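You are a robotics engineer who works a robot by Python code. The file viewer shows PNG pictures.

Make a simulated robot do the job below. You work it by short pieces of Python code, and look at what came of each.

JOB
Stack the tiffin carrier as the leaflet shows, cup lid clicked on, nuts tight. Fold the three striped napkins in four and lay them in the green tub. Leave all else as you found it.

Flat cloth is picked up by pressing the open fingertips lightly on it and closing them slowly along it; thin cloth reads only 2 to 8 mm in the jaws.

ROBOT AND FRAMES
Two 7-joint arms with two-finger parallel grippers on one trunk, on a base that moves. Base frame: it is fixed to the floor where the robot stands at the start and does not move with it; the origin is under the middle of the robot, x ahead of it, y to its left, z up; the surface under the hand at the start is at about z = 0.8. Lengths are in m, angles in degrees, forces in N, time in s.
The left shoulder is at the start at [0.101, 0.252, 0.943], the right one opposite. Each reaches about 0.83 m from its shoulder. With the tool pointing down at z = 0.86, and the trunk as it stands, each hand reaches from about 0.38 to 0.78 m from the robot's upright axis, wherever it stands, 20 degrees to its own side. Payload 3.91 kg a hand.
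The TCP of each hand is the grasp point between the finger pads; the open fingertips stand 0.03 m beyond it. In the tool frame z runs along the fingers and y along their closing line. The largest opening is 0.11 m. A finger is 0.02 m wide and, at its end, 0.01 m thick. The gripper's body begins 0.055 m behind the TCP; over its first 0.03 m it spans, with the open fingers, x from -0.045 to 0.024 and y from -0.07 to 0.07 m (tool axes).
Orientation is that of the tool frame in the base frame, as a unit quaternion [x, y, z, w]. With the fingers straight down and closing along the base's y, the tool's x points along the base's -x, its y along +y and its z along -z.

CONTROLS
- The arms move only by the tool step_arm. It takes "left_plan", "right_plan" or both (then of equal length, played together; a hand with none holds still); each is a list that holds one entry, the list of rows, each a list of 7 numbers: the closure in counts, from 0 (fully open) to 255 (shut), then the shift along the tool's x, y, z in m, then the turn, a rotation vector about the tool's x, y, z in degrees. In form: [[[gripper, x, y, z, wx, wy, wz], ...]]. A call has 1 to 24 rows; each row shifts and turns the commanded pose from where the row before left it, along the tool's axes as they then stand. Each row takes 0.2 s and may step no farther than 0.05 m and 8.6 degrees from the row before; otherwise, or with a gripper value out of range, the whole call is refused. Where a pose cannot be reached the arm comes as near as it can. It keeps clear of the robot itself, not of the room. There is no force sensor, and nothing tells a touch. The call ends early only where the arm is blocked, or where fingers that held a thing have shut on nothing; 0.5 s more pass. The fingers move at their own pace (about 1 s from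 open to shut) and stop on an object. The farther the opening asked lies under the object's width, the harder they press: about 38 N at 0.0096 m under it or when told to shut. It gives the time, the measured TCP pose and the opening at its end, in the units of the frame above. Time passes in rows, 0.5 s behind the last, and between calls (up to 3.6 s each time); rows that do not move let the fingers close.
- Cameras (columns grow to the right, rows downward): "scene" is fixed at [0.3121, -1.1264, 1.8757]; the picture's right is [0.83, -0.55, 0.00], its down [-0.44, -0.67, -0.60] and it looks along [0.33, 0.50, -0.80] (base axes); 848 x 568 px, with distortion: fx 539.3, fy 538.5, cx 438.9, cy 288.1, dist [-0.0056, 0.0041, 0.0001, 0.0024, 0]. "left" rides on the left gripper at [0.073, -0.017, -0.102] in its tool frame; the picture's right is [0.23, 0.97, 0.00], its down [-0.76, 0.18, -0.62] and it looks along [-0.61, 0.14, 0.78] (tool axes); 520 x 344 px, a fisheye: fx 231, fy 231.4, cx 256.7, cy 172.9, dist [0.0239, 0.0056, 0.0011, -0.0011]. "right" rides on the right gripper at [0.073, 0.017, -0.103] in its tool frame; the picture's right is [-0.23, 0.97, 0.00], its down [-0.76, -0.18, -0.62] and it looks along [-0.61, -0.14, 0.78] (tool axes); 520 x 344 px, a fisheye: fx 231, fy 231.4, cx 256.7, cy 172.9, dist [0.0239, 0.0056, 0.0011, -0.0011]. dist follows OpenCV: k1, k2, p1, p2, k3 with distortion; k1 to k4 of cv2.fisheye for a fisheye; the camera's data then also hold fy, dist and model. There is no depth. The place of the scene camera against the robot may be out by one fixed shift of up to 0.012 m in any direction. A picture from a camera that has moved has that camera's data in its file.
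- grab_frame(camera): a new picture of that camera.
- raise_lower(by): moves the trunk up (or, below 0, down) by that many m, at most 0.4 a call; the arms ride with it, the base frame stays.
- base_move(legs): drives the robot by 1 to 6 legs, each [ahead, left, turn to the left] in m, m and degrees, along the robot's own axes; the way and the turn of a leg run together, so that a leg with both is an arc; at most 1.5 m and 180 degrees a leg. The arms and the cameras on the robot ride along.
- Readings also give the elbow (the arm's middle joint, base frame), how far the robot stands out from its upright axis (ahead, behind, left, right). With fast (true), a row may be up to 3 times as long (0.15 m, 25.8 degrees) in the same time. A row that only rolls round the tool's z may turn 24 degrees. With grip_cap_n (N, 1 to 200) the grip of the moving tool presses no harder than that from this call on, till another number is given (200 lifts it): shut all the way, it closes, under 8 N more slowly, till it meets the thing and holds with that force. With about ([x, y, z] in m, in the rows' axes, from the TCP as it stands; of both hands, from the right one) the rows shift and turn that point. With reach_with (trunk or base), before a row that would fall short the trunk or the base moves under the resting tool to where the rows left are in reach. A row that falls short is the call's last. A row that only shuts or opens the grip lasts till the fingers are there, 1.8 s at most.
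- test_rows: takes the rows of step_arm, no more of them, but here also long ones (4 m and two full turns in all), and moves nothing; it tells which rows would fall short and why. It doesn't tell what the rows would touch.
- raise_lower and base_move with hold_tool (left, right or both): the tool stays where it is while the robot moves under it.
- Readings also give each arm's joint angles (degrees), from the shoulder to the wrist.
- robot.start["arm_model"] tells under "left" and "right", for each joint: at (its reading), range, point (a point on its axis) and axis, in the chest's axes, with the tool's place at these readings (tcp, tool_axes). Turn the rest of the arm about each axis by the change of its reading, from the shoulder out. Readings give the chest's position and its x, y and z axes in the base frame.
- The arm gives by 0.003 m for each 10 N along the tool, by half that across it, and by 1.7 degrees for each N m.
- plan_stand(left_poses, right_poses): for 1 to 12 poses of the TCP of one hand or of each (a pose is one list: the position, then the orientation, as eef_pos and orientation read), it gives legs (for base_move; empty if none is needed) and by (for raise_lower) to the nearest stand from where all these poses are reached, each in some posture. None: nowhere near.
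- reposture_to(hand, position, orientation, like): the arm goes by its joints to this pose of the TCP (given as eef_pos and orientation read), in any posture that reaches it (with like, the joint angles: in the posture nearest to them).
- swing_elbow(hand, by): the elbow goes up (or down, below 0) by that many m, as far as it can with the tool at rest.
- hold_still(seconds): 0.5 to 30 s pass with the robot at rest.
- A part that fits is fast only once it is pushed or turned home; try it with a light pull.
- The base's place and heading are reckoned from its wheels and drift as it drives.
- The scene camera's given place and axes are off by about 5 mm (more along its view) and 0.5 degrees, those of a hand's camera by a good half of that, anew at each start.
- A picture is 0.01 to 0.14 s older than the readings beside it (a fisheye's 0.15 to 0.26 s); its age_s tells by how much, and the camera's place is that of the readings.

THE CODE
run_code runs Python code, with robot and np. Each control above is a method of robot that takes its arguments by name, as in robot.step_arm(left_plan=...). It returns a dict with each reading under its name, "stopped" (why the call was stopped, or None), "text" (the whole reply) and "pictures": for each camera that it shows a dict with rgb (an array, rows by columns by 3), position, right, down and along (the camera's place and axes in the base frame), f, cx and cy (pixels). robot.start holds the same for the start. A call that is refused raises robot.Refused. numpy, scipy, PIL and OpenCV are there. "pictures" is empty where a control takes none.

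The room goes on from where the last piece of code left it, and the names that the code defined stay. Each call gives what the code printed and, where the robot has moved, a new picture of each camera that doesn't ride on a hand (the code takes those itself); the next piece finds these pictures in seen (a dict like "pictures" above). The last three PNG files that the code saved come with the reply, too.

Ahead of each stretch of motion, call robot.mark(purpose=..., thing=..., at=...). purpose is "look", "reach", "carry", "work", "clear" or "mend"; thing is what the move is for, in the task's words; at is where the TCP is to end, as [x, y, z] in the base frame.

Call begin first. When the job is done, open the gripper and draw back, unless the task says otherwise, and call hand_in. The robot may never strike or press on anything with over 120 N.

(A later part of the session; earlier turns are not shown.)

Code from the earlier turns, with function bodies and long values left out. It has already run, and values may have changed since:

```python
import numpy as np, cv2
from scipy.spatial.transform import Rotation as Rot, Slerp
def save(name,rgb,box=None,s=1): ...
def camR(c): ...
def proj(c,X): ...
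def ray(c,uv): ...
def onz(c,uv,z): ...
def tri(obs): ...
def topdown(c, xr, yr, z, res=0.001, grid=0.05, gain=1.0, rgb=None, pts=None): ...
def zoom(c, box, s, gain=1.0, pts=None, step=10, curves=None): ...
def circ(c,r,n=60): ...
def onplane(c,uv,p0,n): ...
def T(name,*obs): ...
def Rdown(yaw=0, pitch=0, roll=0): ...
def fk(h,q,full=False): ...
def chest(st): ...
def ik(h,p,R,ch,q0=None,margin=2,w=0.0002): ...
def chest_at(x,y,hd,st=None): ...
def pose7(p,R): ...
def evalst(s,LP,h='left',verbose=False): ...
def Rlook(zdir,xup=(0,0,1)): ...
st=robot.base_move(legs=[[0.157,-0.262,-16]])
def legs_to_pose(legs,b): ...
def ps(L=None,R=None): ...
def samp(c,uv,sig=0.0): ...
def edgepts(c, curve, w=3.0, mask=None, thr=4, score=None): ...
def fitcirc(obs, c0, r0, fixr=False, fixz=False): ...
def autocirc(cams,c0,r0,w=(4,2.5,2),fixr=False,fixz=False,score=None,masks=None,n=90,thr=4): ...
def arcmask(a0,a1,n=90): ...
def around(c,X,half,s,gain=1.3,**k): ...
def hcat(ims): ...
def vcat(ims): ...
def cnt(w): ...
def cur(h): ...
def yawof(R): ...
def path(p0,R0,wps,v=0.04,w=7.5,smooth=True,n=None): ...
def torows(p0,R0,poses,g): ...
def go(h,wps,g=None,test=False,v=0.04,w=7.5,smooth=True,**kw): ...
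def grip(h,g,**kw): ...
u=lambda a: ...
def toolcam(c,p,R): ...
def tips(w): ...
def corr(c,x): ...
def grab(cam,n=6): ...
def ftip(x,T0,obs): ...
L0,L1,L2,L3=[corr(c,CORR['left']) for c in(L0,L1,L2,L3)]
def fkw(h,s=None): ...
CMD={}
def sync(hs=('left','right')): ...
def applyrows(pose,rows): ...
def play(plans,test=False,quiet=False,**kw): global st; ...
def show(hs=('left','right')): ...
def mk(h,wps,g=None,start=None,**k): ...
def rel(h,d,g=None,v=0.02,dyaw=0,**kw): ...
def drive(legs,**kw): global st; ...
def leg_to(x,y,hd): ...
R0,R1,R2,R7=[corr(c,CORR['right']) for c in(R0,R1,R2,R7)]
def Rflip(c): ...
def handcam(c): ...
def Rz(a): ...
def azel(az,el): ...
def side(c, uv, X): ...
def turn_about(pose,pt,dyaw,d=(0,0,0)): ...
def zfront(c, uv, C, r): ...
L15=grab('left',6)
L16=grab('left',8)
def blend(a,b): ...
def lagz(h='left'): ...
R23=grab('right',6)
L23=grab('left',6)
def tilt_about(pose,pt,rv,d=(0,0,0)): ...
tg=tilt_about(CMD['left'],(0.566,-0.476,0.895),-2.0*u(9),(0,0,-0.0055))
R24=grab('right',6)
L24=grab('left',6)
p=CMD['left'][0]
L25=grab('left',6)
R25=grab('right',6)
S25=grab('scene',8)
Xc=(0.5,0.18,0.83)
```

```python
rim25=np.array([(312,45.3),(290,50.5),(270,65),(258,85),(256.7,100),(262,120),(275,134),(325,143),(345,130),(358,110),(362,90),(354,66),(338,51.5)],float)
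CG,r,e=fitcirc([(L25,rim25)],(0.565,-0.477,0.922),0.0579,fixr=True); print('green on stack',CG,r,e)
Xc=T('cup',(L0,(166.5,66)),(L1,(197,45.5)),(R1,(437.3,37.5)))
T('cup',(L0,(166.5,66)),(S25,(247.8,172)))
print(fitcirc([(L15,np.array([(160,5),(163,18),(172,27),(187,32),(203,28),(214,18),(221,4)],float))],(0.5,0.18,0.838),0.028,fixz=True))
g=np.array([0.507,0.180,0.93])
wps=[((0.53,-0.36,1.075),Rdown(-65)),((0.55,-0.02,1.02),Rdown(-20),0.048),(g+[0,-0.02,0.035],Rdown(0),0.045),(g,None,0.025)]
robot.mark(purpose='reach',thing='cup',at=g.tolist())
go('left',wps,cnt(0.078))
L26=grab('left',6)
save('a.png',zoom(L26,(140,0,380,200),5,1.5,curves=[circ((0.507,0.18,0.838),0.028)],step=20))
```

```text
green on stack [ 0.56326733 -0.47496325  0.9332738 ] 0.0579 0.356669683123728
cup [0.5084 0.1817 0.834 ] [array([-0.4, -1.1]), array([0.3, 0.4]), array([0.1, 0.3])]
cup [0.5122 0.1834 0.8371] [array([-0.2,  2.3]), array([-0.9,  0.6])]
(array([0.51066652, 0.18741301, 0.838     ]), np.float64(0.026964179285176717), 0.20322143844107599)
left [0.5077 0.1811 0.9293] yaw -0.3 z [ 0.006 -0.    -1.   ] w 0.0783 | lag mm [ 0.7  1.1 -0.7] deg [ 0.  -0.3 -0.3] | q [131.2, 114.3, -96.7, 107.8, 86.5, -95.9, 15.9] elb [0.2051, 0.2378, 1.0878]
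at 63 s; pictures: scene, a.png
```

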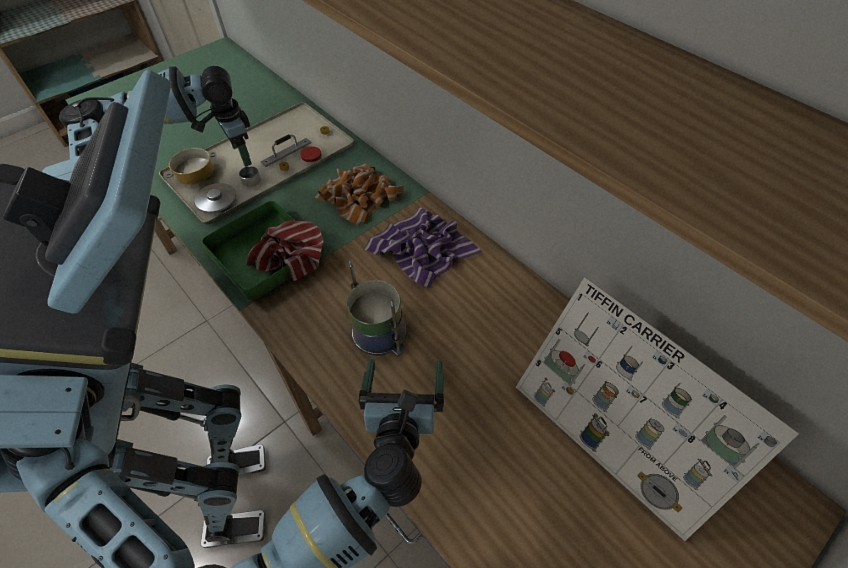

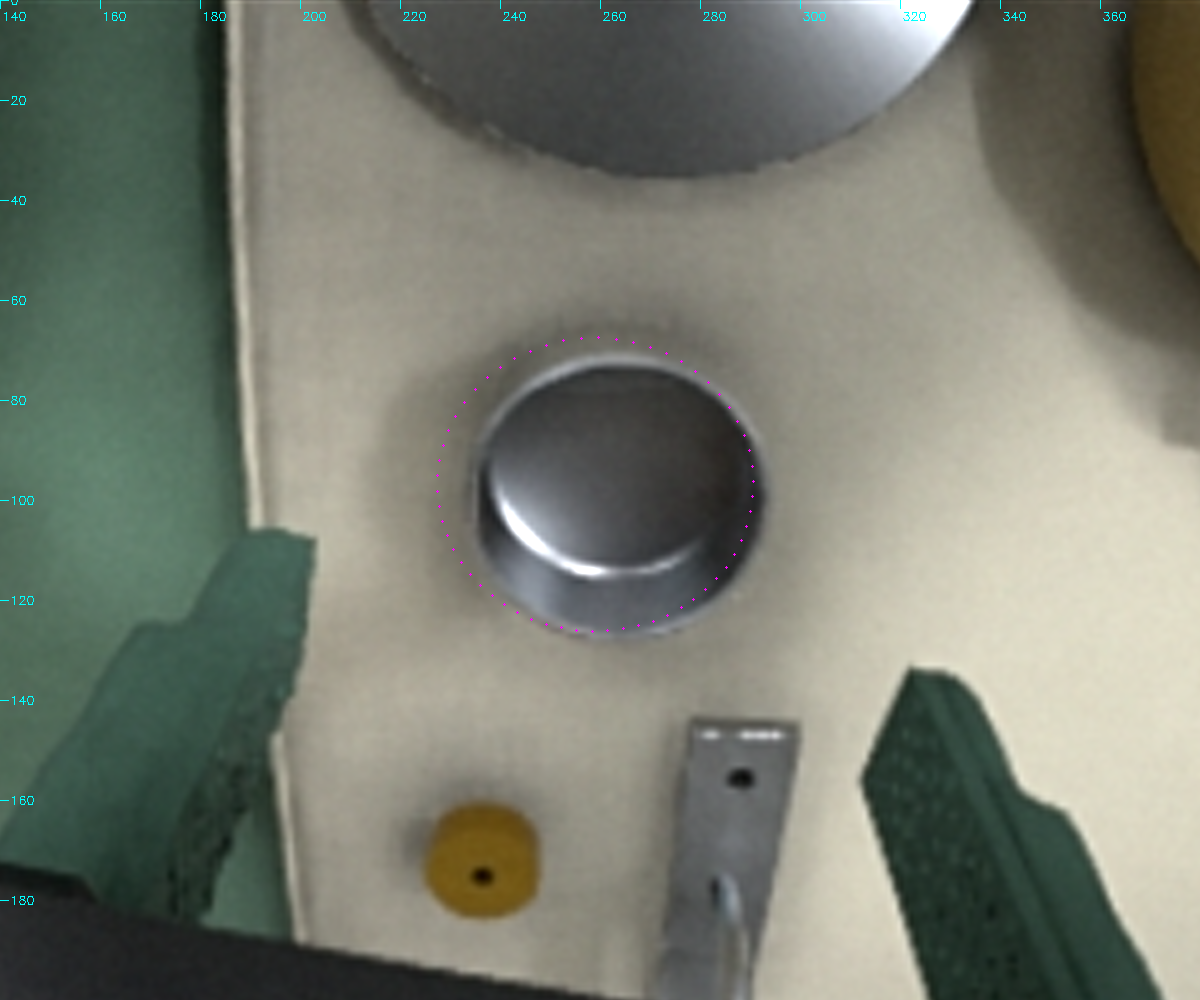

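```python
cup26=np.array([(263,70),(245,76),(234.7,97),(241,117),(262,127.8),(283,120),(293.5,99),(286,79.5)],float)
cup15=np.array([(160,5),(163,18),(172,27),(187,32),(203,28),(214,18),(221,4)],float)
print(fitcirc([(L26,cup26),(L15,cup15)],(0.51,0.185,0.836),0.027))
print(fitcirc([(L26,cup26)],(0.51,0.185,0.836),0.027,fixz=True))
T('nut1',(L26,(236.7,175)),(L15,(160.7,96)))
T('bar hole near',(L26,(288,155.6)),(L15,(218.7,78.8)))
T('yellow ear far',(L16,(413.5,7.5)),(L15,(361,4.5)))
Cf=np.array([0.5655,-0.478,0])
print(zfront(R25,(228,183),Cf,0.063),zfront(R25,(215,157),Cf,0.058),zfront(R25,(203,133.5),Cf,0.058))
fl25=np.array([(261,95),(268,110),(280,121),(312,123.5),(330,116),(343,100),(347,82),(344,68)],float)
for r in(0.052,0.054,0.056): print(fitcirc([(L25,fl25)],(0.565,-0.477,0.88),r,fixr=True))
print(fitcirc([(L25,fl25)],(0.565,-0.477,0.876),0.055,fixz=True))
```

```text
(array([0.5106348 , 0.18516775, 0.82959999]), np.float64(0.028186760722025885), 0.31231672578025477)
(array([0.5081247 , 0.18460399, 0.836     ]), np.float64(0.02720354833015884), 0.21353667109332056)
nut1 [0.6141 0.1775 0.8184] [array([-0.1,  0.1]), array([ 0.1, -0.1])]
bar hole near [0.5795 0.2325 0.8079] [array([-0.,  0.]), array([ 0., -0.])]
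yellow ear far [0.4481 0.3303 0.816 ] [array([0. , 1.6]), array([-0.1, -1. ])]
[ 0.5261 -0.5271  0.8142] [ 0.5279 -0.5221  0.8764] [ 0.5278 -0.5221  0.9261]
(array([ 0.55871933, -0.4710778 ,  0.90423926]), 0.052, 0.09233616113365228)
(array([ 0.56181598, -0.47314797,  0.89423718]), 0.054, 0.09234441872340576)
(array([ 0.56491263, -0.47521814,  0.88423513]), 0.056, 0.09235343550512179)
(array([ 0.56746225, -0.47692261,  0.876     ]), np.float64(0.057646677503262474), 0.092356875104244)
at 63 s; pictures: none, as the robot has not moved
```

```python
g=np.array([0.5093,0.1842,0.8445])
robot.mark(purpose='reach',thing='cup',at=g.tolist())
go('left',[(g+[0,0,0.04],None),(g,None,0.02)],cnt(0.074),v=0.03)
L27=grab('left',6)
save('a.png',zoom(L27,(160,70,360,220),6,1.5,curves=[circ((0.5098,0.185,0.832),0.0278)],step=20))
```

```text
left [0.5101 0.1853 0.8445] yaw -0.2 z [ 0.002 -0.002 -1.   ] w 0.0745 | lag mm [0.8 1.1 0. ] deg [-0.1 -0.1 -0.2] | q [129.8, 113.2, -110.6, 104.7, 83.2, -81.2, 15.1] elb [0.2099, 0.2368, 1.0851]
at 64 s; pictures: scene, a.png
```

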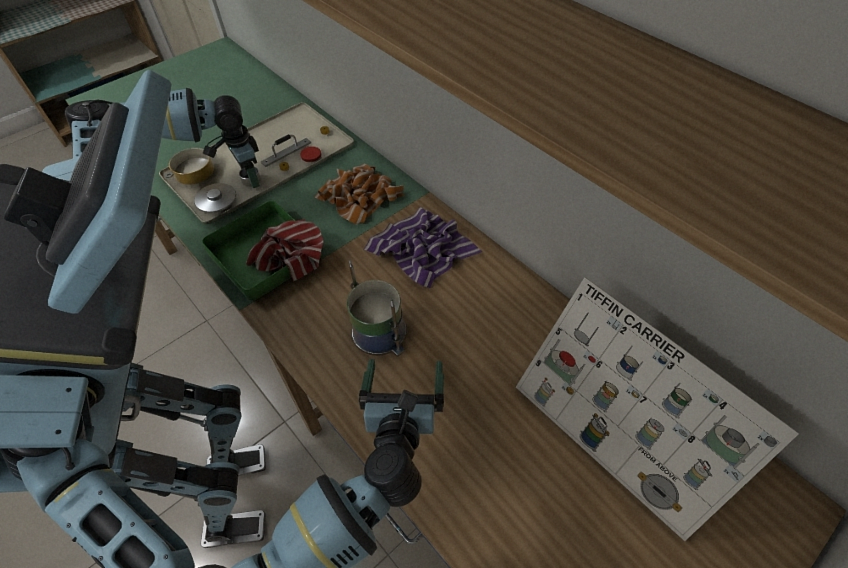

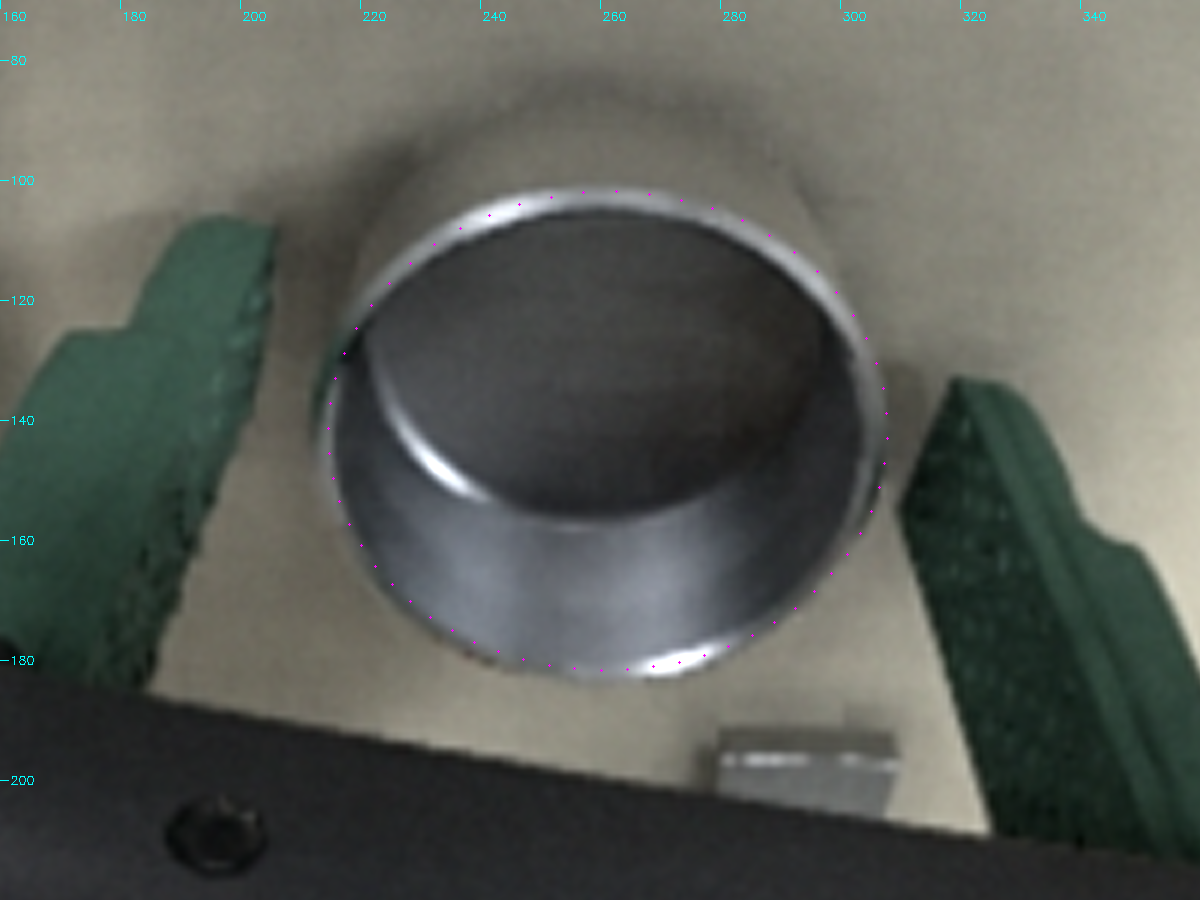

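```python
grip('left',cnt(0.045))
L28=grab('left',6)
p=CMD['left'][0]
SC=np.array([0.566,-0.476,0])
wps=[(p+[0,0,0.07],None,0.03),((0.55,-0.05,1.04),Rdown(-25),0.045),((0.565,-0.36,1.10),Rdown(-58),0.045),(SC+[0,0,1.085],Rdown(-62),0.03),(SC+[0,0,0.985],None,0.025)]
robot.mark(purpose='carry',thing='cup',at=(SC+[0,0,0.918]).tolist())
if st['left_gripper_width']>0.05: go('left',wps)
L29=grab('left',6); R29=grab('right',6)
save('a.png',hcat([zoom(R29,(110,0,290,200),4,1.8,step=20),zoom(L29,(160,10,380,220),4,1.8,step=20)]))
```

```text
left [0.5102 0.1852 0.8443] yaw -0.2 z [ 0.002 -0.002 -1.   ] w 0.054 | lag mm [ 0.9  1.  -0.2] deg [-0.1 -0.1 -0.2] | q [129.8, 113.2, -110.6, 104.7, 83.2, -81.1, 15.1] elb [0.2099, 0.2368, 1.0851]
left [ 0.5659 -0.4756  0.9858] yaw -62.0 z [ 0.002  0.003 -1.   ] w 0.054 | lag mm [-0.1  0.4  0.8] deg [ 0.2 -0.1 -0. ] | q [127.2, 13.6, -92.8, 75.0, 98.2, -91.6, 21.8] elb [0.5032, -0.174, 1.164]
at 71 s; pictures: scene, a.png
```

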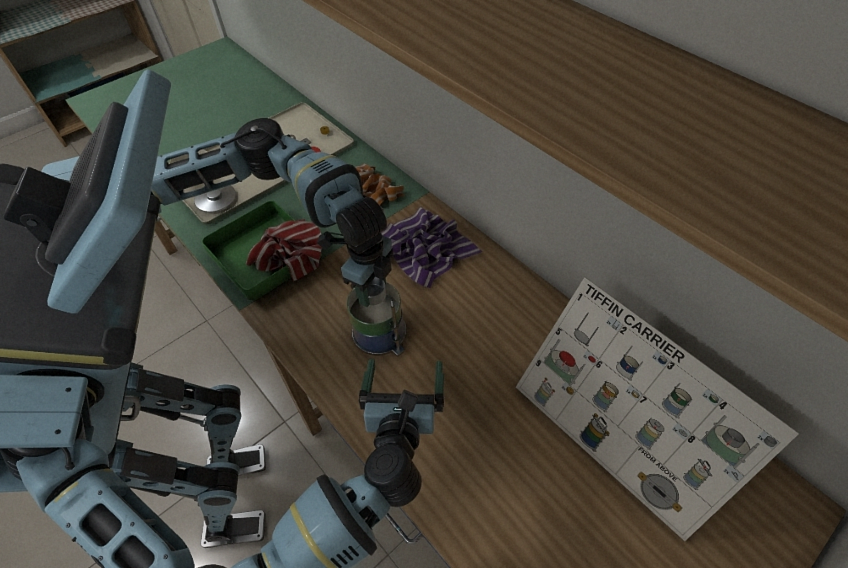

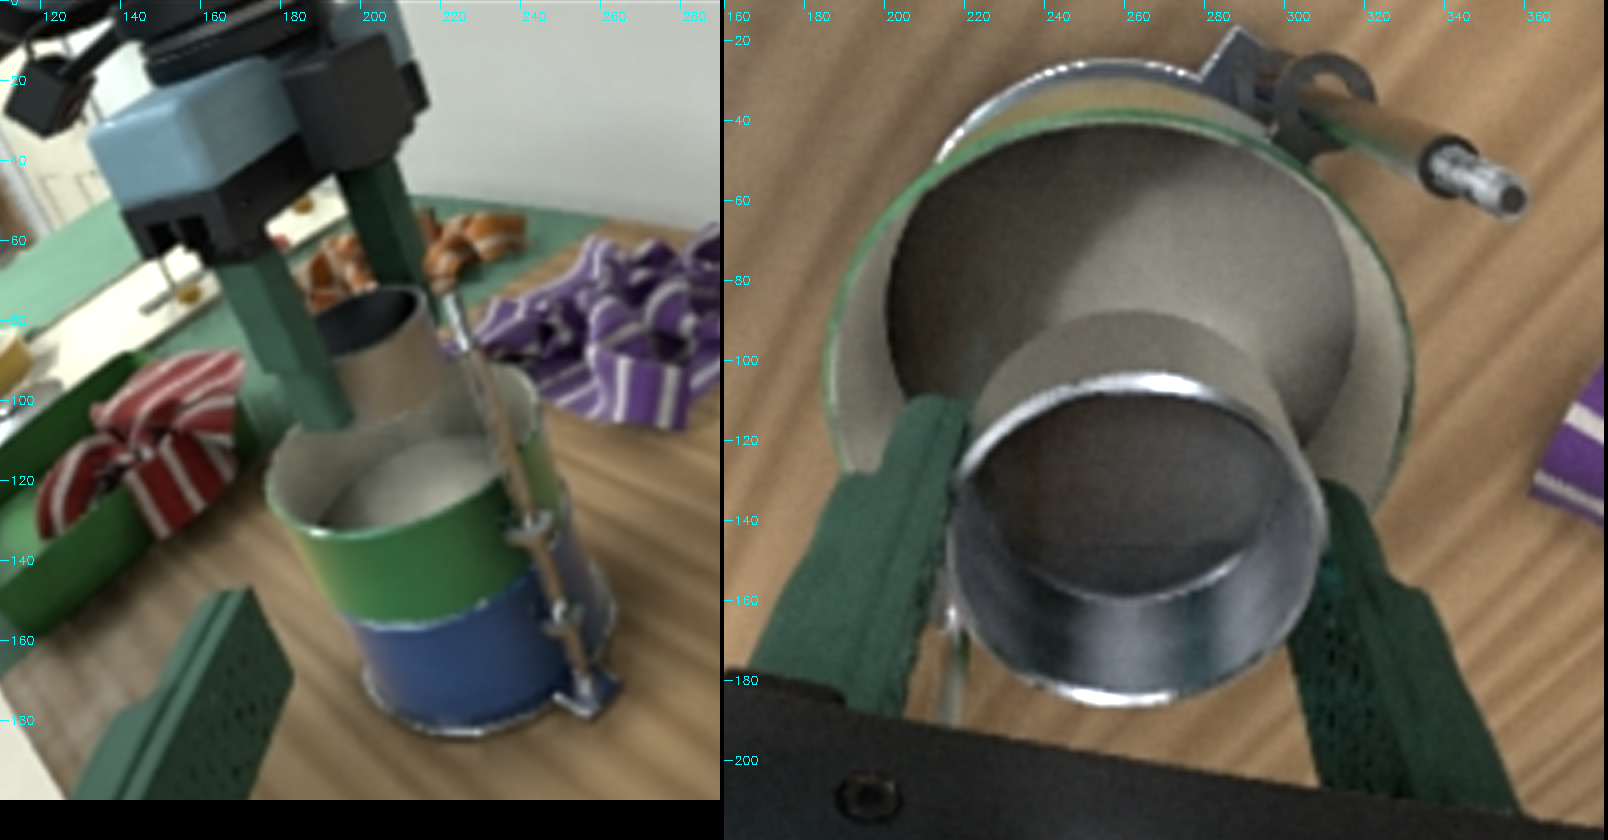

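```python
rim29=np.array([(258,36.7),(230,43),(205,57.5),(189,80),(184.7,100),(187,118),(290,42),(315,62),(329,85),(332.3,108),(327,130)],float)
print(fitcirc([(L29,rim29),(L25,rim25)],(0.565,-0.477,0.925),0.058))
Cn,r,e=fitcirc([(L29,rim29)],(0.565,-0.477,0.925),0.058,fixz=True); print(Cn,r,e)
cup29=np.array([(262,103),(235,112),(216,140),(225,170),(258,186.5),(290,178),(310.3,143),(295,114)],float)
h29=handcam(L29); Cc,r,e=fitcirc([(h29,cup29)],(0,0,-0.012),0.0277,fixr=True); print('cup in hand',Cc,r,e)
T('A tip',(L29,(357,59.8)),(L25,(365.8,51.3)))
T('A sh',(L29,(340.7,51.5)),(L25,(356,47.3)))
tp=Cn-Rz(-62).apply(Cc*[1,1,0]); print(tp)
go('left',[((tp[0],tp[1],0.94),None,0.02),((tp[0],tp[1],0.926),None,0.006)])
for i in range(4):
    if lagz()>0.0015: break
    rel('left',(0,0,-0.004),v=0.004,smooth=False)
L30=grab('left',6); R30=grab('right',6)
save('a.png',hcat([zoom(R30,(110,0,290,200),4,1.8,step=20),zoom(L30,(140,10,400,220),3.5,1.8,step=20)]))
```

```text
(array([ 0.56628222, -0.4777325 ,  0.92245103]), np.float64(0.05999811196362199), 0.7474327263261747)
[ 0.56409522 -0.4762779   0.925     ] 0.05795141938064126 0.14530628043968566
cup in hand [-1.66685187e-03 -4.01163572e-05 -7.87512038e-03] 0.0277 0.07296486760564498
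A tip [ 0.555  -0.407   1.0025] [array([3.7, 1.9]), array([-2.2, -0.4])]
A sh [ 0.5503 -0.4083  0.9951] [array([4.1, 0.5]), array([-2.2,  0.4])]
[ 0.56491318 -0.47773081  0.925     ]
left [ 0.5647 -0.4769  0.9269] yaw -61.8 z [ 0.001  0.002 -1.   ] w 0.054 | lag mm [-0.2  0.8  0.9] deg [ 0.1 -0.1  0.2] | q [121.6, 13.8, -94.6, 76.1, 93.7, -87.1, 22.7] elb [0.5061, -0.1751, 1.1311]
left [ 0.5647 -0.4768  0.9223] yaw -61.8 z [ 0.001  0.002 -1.   ] w 0.054 | lag mm [-0.2  0.9  0.3] deg [ 0.1 -0.1  0.2] | q [121.2, 13.7, -94.7, 76.1, 93.4, -86.8, 22.7] elb [0.506, -0.1749, 1.1281]
left [ 0.5646 -0.4771  0.9208] yaw -61.8 z [ 0.     0.004 -1.   ] w 0.054 | lag mm [-0.3  0.6  2.8] deg [ 0.3 -0.   0.2] | q [121.0, 13.7, -94.7, 76.0, 93.3, -86.8, 22.7] elb [0.5062, -0.175, 1.1269]
at 74 s; pictures: scene, a.png
```

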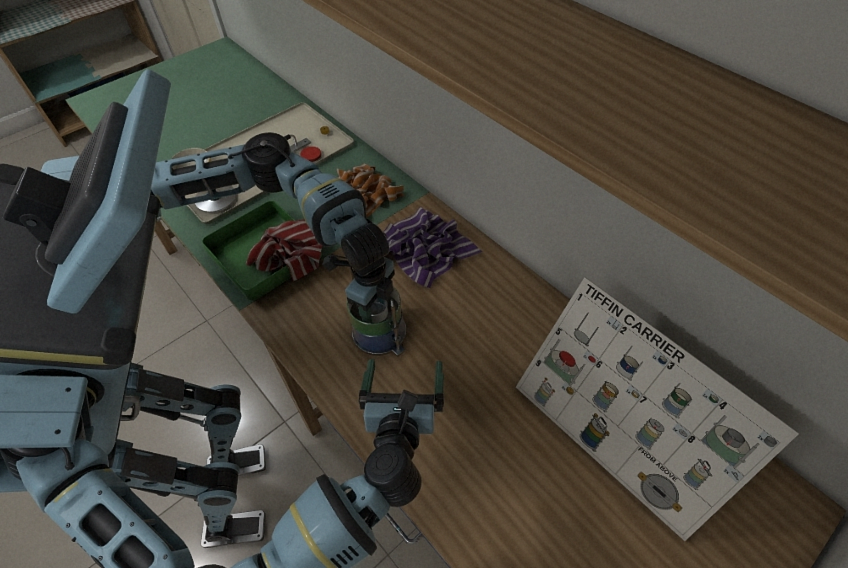

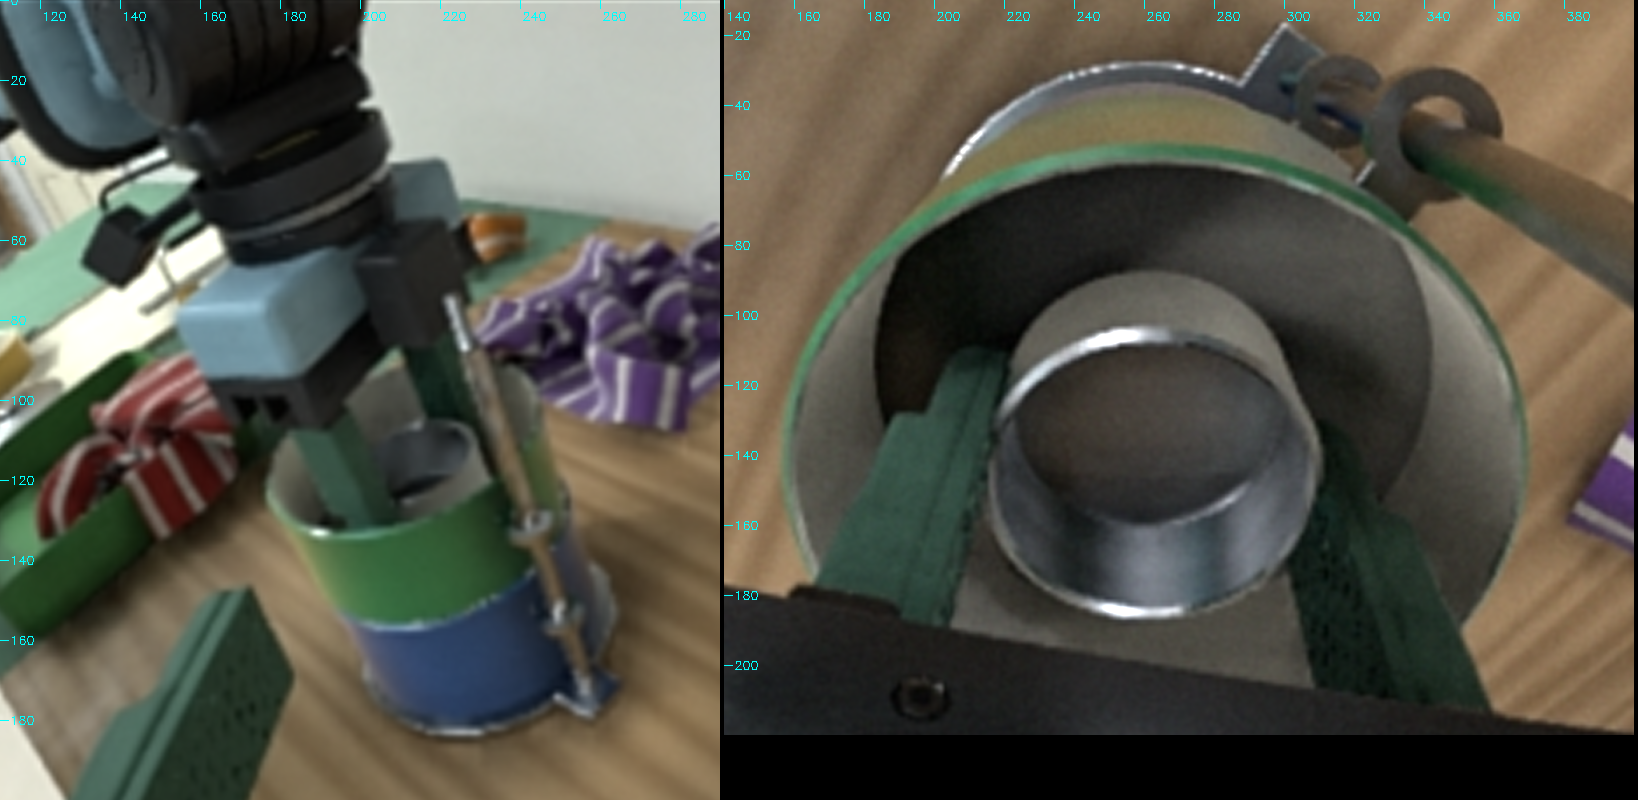

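```python
fl30=np.array([(183.2,110),(186,90),(185,128),(338,90),(342,110),(338,133),(329,151)],float)
rim30=np.array([(262,51),(230,56),(200,70),(172,96),(158,128),(157,150),(162,172),(310,58),(340,77),(362,107),(370,140),(364,168),(352,187)],float)
cb30=np.array([(262,87),(240,92),(226,105),(285,96),(297,112)],float)
print('rim',fitcirc([(L30,rim30)],(0.565,-0.477,0.925),0.058,fixr=True))
print('floor',fitcirc([(L30,fl30)],(0.565,-0.477,0.8795),0.056,fixz=True))
print('cup bottom',fitcirc([(L30,cb30)],(0.565,-0.477,0.8795),0.0275,fixz=True))
print('cup top',fitcirc([(L30,cup29)],(0.565,-0.477,0.91),0.0275,fixr=True))
print(np.abs(R25['rgb']-R29['rgb'])[130:190,195:270].mean())
CUP_TCP=cur('left')
p=CMD['left'][0]
robot.mark(purpose='clear',thing='cup',at=[p[0],p[1],1.0])
play({'left':[[cnt(0.066),0,0,-0.002,0,0,0],[cnt(0.066),0,0,0,0,0,0]]})
L31=grab('left',6)
save('a.png',zoom(L31,(140,10,400,220),4,1.8,step=20))
```

```text
rim (array([ 0.56457942, -0.47605989,  0.92633518]), 0.058, 0.3388880443657435)
floor (array([ 0.56371268, -0.47436259,  0.8795    ]), np.float64(0.05626759381796837), 0.19722398142811212)
cup bottom (array([ 0.56320935, -0.47710866,  0.8795    ]), np.float64(0.027130127141178826), 0.07306834253970307)
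cup top (array([ 0.56350064, -0.47514279,  0.91354656]), 0.0275, 0.030573205886930473)
2.1113455
left [ 0.5644 -0.4771  0.9204] yaw -62.0 z [ 0.001  0.006 -1.   ] w 0.0661 | lag mm [-0.5  0.6  0.4] deg [ 0.4 -0.1 -0. ] | q [121.9, 13.6, -95.9, 76.0, 94.3, -86.1, 22.7] elb [0.506, -0.1759, 1.131]
at 75 s; pictures: scene, a.png
```

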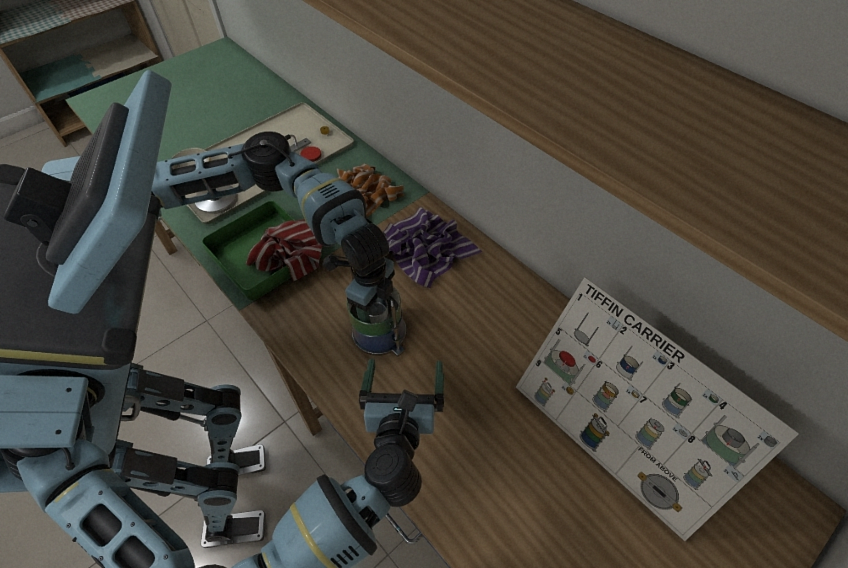

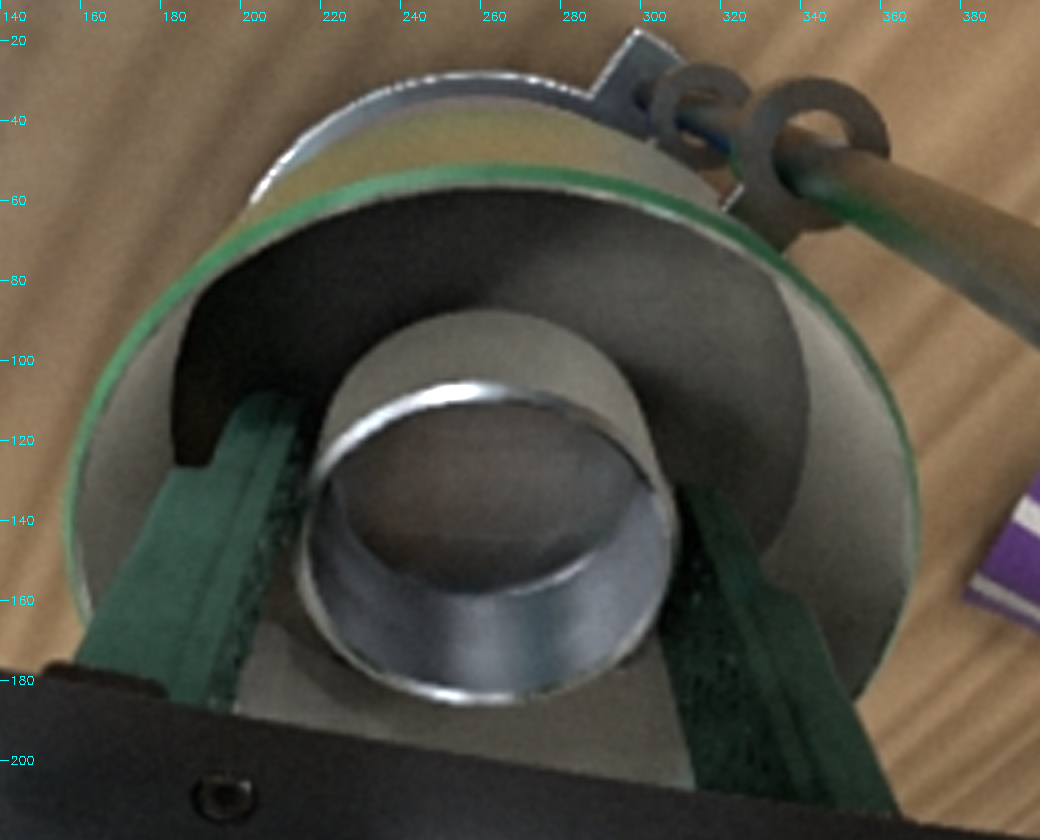

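```python
cup31=np.array([(259,105),(232,114),(214.3,150),(225,173),(258,186),(290,176),(309.3,143),(294,115)],float)
CUPC=fitcirc([(L31,cup31)],(0.565,-0.477,0.91),0.0275,fixr=True)[0]; print(CUPC)
Xr=onz(L15,(163,159.5),0.8125); print(Xr)
p=CMD['left'][0]
g=np.array([Xr[0],Xr[1],0.91])
wps=[((p[0],p[1],1.075),None),((0.575,-0.36,1.085),Rdown(-55)),((0.66,0.02,1.01),Rdown(-15),0.048),(g+[-0.005,-0.02,0.035],Rdown(0),0.045),(g,None,0.025)]
go('left',wps,cnt(0.08),test=True)
robot.mark(purpose='reach',thing='red cup lid',at=g.tolist())
go('left',wps,[cnt(0.066)]*4+[cnt(0.08)])
L32=grab('left',6); R32=grab('right',6)
save('a.png',zoom(L32,(140,0,380,200),5,1.5,curves=[circ(Xr,0.03)],step=20))
```

```text
[ 0.56313496 -0.47603304  0.91307472]
[0.70357003 0.19217079 0.8125    ]
23 rows: every row is in reach
left [0.704  0.1926 0.9099] yaw -0.2 z [ 0.004 -0.    -1.   ] w 0.0802 | lag mm [ 0.4  0.4 -0.1] deg [ 0.  -0.2 -0.2] | q [122.1, 77.6, -98.4, 54.9, 93.5, -86.3, -0.5] elb [0.3969, 0.1609, 1.1168]
at 80 s; pictures: scene, a.png
```

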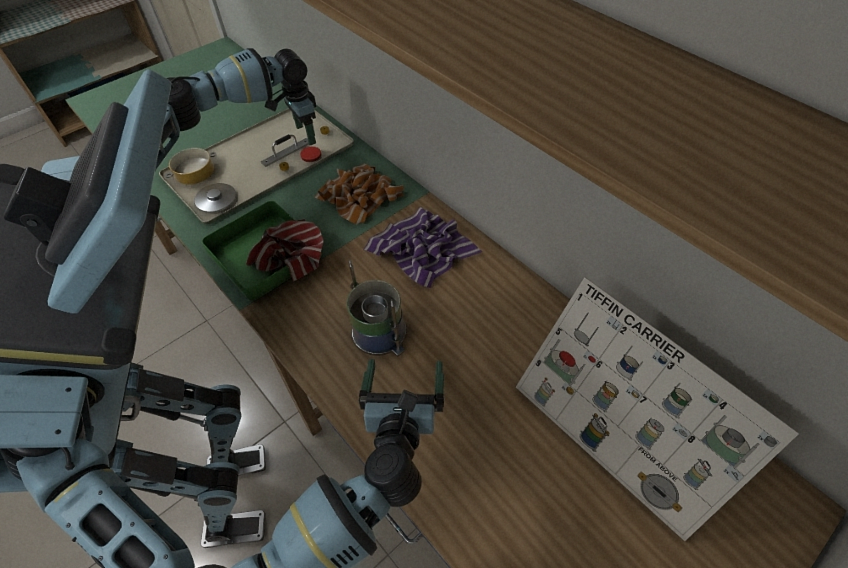

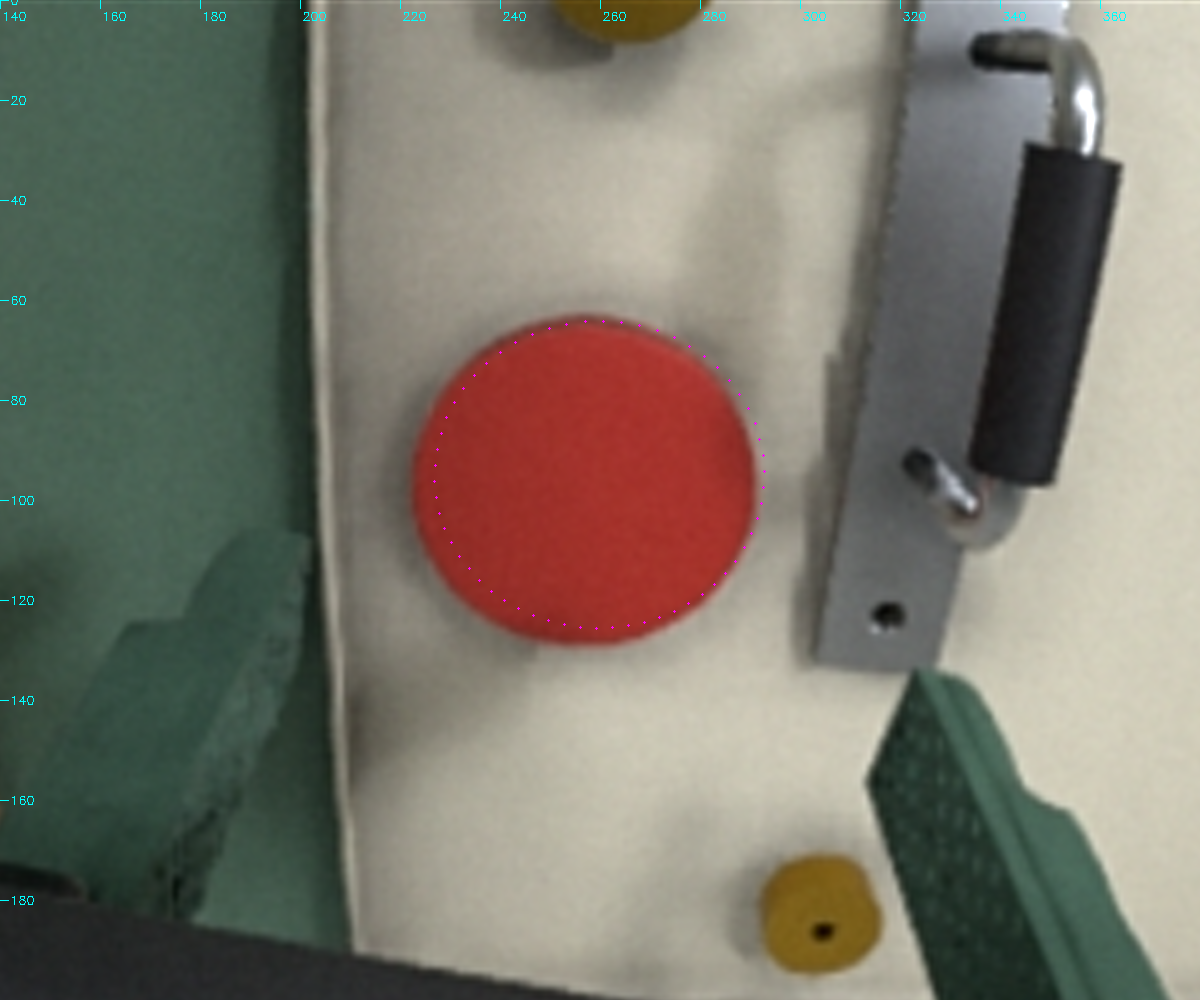

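```python
def redpts(c,C,r,a0=0,a1=359,w=5): return edgepts(c,circ(C,r,90),w,arcmask(a0,a1),10,lambda v:v[...,0]-v[...,1])
red32=redpts(L32,(0.705,0.190,0.8125),0.031,-100,100); red15=redpts(L15,(0.705,0.190,0.8125),0.031,-115,70)
Cr,r,e=fitcirc([(L32,red32),(L15,red15)],(0.705,0.19,0.8125),0.031); print(Cr,r,e)
Cr,r,e=fitcirc([(L32,red32)],(0.705,0.19,0.8125),0.031,fixz=True); print(Cr,r,e)
g=np.array([Cr[0],Cr[1],0.856])
robot.mark(purpose='reach',thing='red cup lid',at=[Cr[0],Cr[1],0.835])
go('left',[(g+[0,0,0.02],Rdown(-62)),(g,None,0.012)],cnt(0.078),v=0.03,w=8.5)
L33=grab('left',6)
save('a.png',zoom(L33,(160,20,380,220),5,1.5,curves=[circ(Cr,r)],step=20))
```

```text
[0.70746472 0.19026718 0.81141833] 0.03139084498637503 0.30319131830680696
[0.70655825 0.18996017 0.8125    ] 0.03144849883008483 0.06978785284430497
left [0.7076 0.1902 0.8562] yaw -61.8 z [ 0.004 -0.005 -1.   ] w 0.0771 | lag mm [1.  0.2 0.2] deg [-0.3 -0.2  0.2] | q [115.7, 75.4, -101.3, 52.1, 98.4, -78.3, -63.4] elb [0.4059, 0.1529, 1.1027]
at 83 s; pictures: scene, a.png
```

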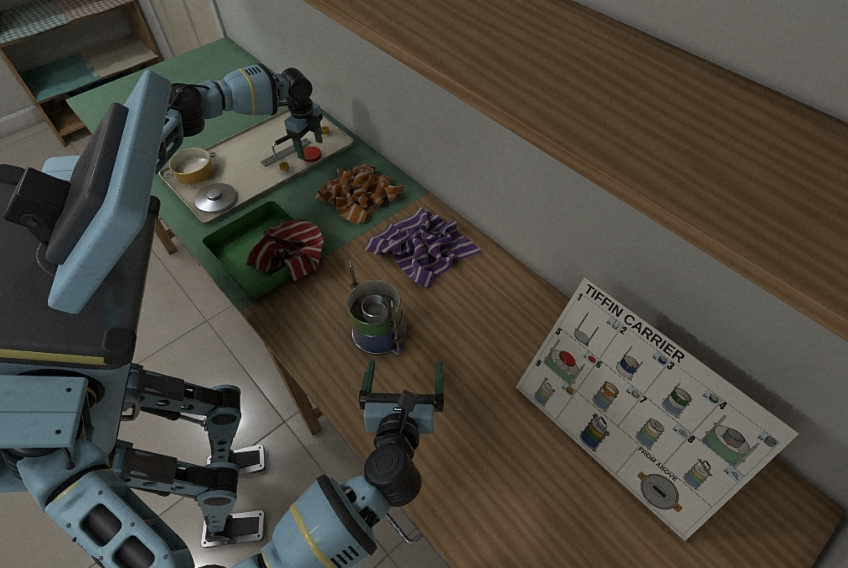

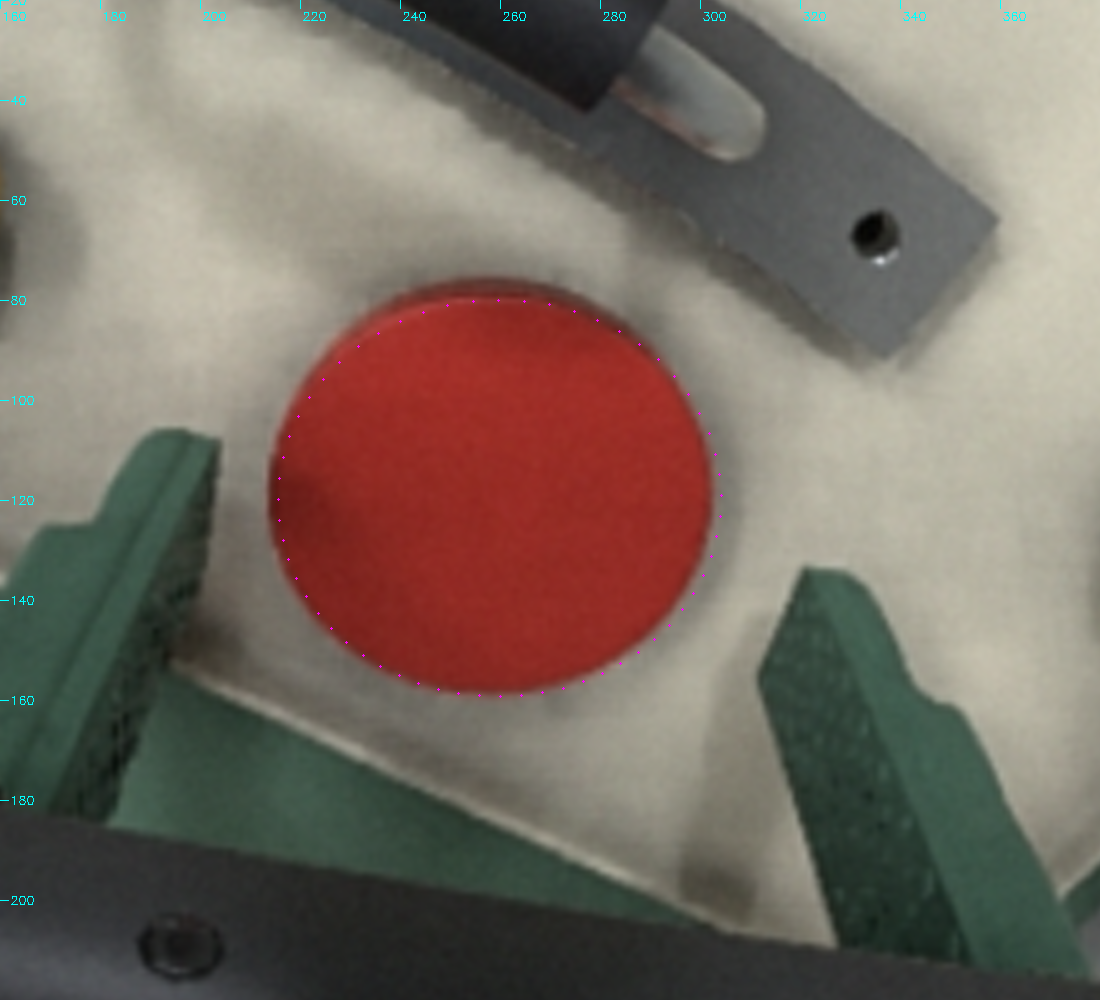

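```python
red33=redpts(L33,Cr,0.0314,-62-95,-62+95); C33,r,e=fitcirc([(L33,red33)],Cr,0.0314,fixr=True); print(C33,r,e)
print(fitcirc([(L33,red33),(L32,red32)],Cr,0.0314))
lag=cur('left')[0]-CMD['left'][0]
g=np.array([C33[0]-lag[0]*0.7,C33[1]-lag[1]*0.7,0.8345])
go('left',[(g,None)],cnt(0.076),v=0.008)
if lagz()>0.0012: rel('left',(0,0,lagz()+0.0005),smooth=False)
grip('left',cnt(0.05))
L34=grab('left',6)
save('a.png',zoom(L34,(160,40,380,220),5,1.5,step=20))
```

```text
[0.70539392 0.18912735 0.81216111] 0.0314 0.07078670555837391
(array([0.70528056, 0.18989927, 0.81311017]), np.float64(0.03157794618170726), 0.32560801554943763)
left [0.7055 0.1899 0.8371] yaw -61.8 z [ 0.005 -0.003 -1.   ] w 0.0768 | lag mm [0.8 0.9 2.6] deg [-0.2 -0.3  0.2] | q [112.6, 75.0, -101.1, 51.7, 99.7, -75.5, -63.6] elb [0.407, 0.1521, 1.0969]
left [0.7055 0.1895 0.8377] yaw -61.8 z [ 0.003 -0.002 -1.   ] w 0.0771 | lag mm [0.8 0.5 0.1] deg [-0.1 -0.2  0.2] | q [112.8, 75.1, -101.0, 52.1, 99.4, -75.8, -63.4] elb [0.4059, 0.1519, 1.098]
left [0.7055 0.1895 0.8379] yaw -62.3 z [ 0.003 -0.002 -1.   ] w 0.0616 | lag mm [0.8 0.5 0.3] deg [-0.1 -0.2 -0.3] | q [112.8, 75.1, -101.0, 52.1, 99.4, -75.8, -63.9] elb [0.4059, 0.1519, 1.098]
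at 85 s; pictures: scene, a.png
```

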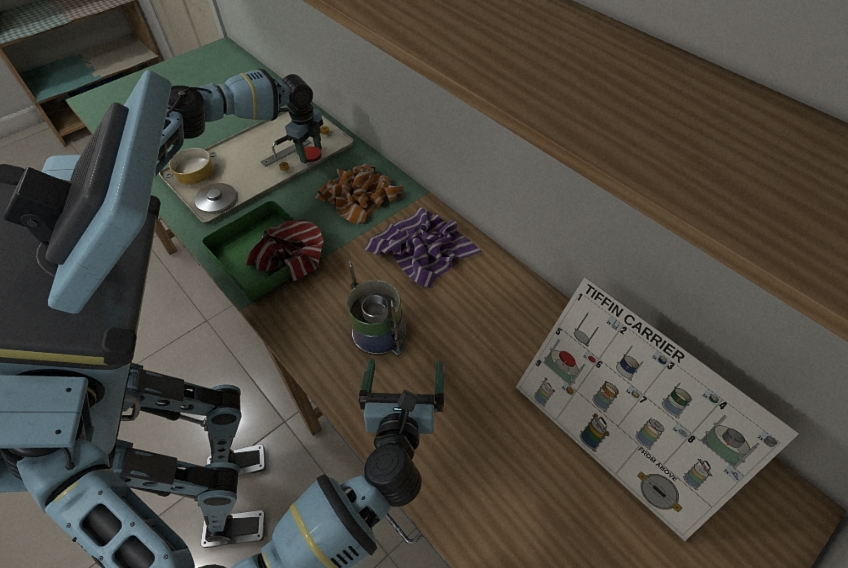

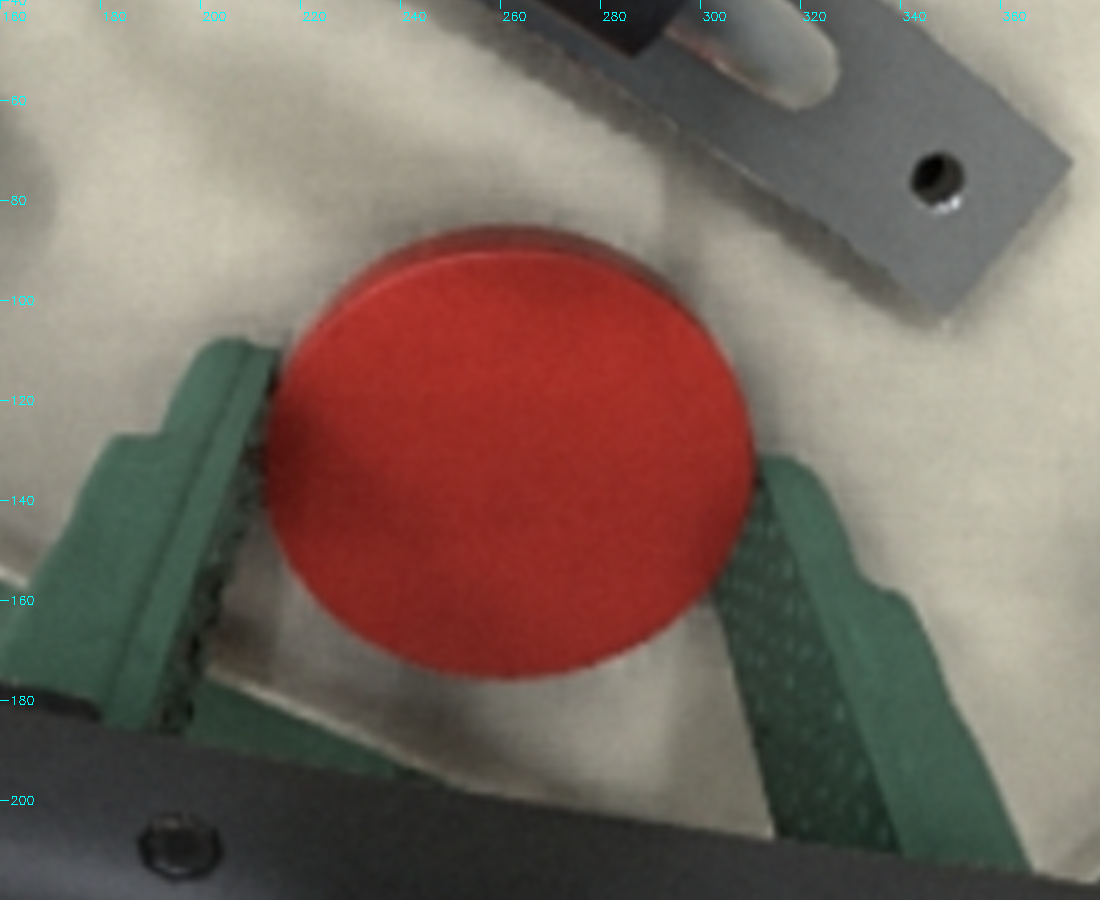

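```python
h34=handcam(L34)
red34=redpts(h34,(0,0,-0.0257),0.0312,-100,100); Cl,r,e=fitcirc([(h34,red34)],(0,0,-0.0257),0.0312,fixr=True); print('lid in hand',Cl,r,e)
p=CMD['left'][0]
tp=CUPC-Rz(-62).apply(Cl*[1,1,0])+[0.0003,-0.0006,0]; tp[2]=0.968; print(tp)
wps=[(p+[0,0,0.08],None,0.03),((0.65,-0.05,1.03),None,0.045),((0.575,-0.36,1.09),None,0.045),((tp[0],tp[1],1.08),None,0.03),(tp,None,0.025)]
robot.mark(purpose='carry',thing='red cup lid',at=[tp[0],tp[1],0.942])
go('left',wps)
L35=grab('left',6); R35=grab('right',6)
save('a.png',hcat([zoom(R35,(160,60,260,150),7,1.8),zoom(L35,(190,50,330,190),6,1.8)]))
```

```text
lid in hand [-0.00052189 -0.00036045 -0.02308361] 0.0312 0.09524819075751845
[ 0.56399823 -0.47692462  0.968     ]
left [ 0.5643 -0.4755  0.9679] yaw -61.8 z [-0.004 -0.002 -1.   ] w 0.0616 | lag mm [ 0.3  1.4 -0.1] deg [-0.1  0.2  0.2] | q [126.2, 14.0, -94.3, 76.1, 97.9, -89.3, 22.4] elb [0.5039, -0.172, 1.1572]
at 91 s; pictures: scene, a.png
```

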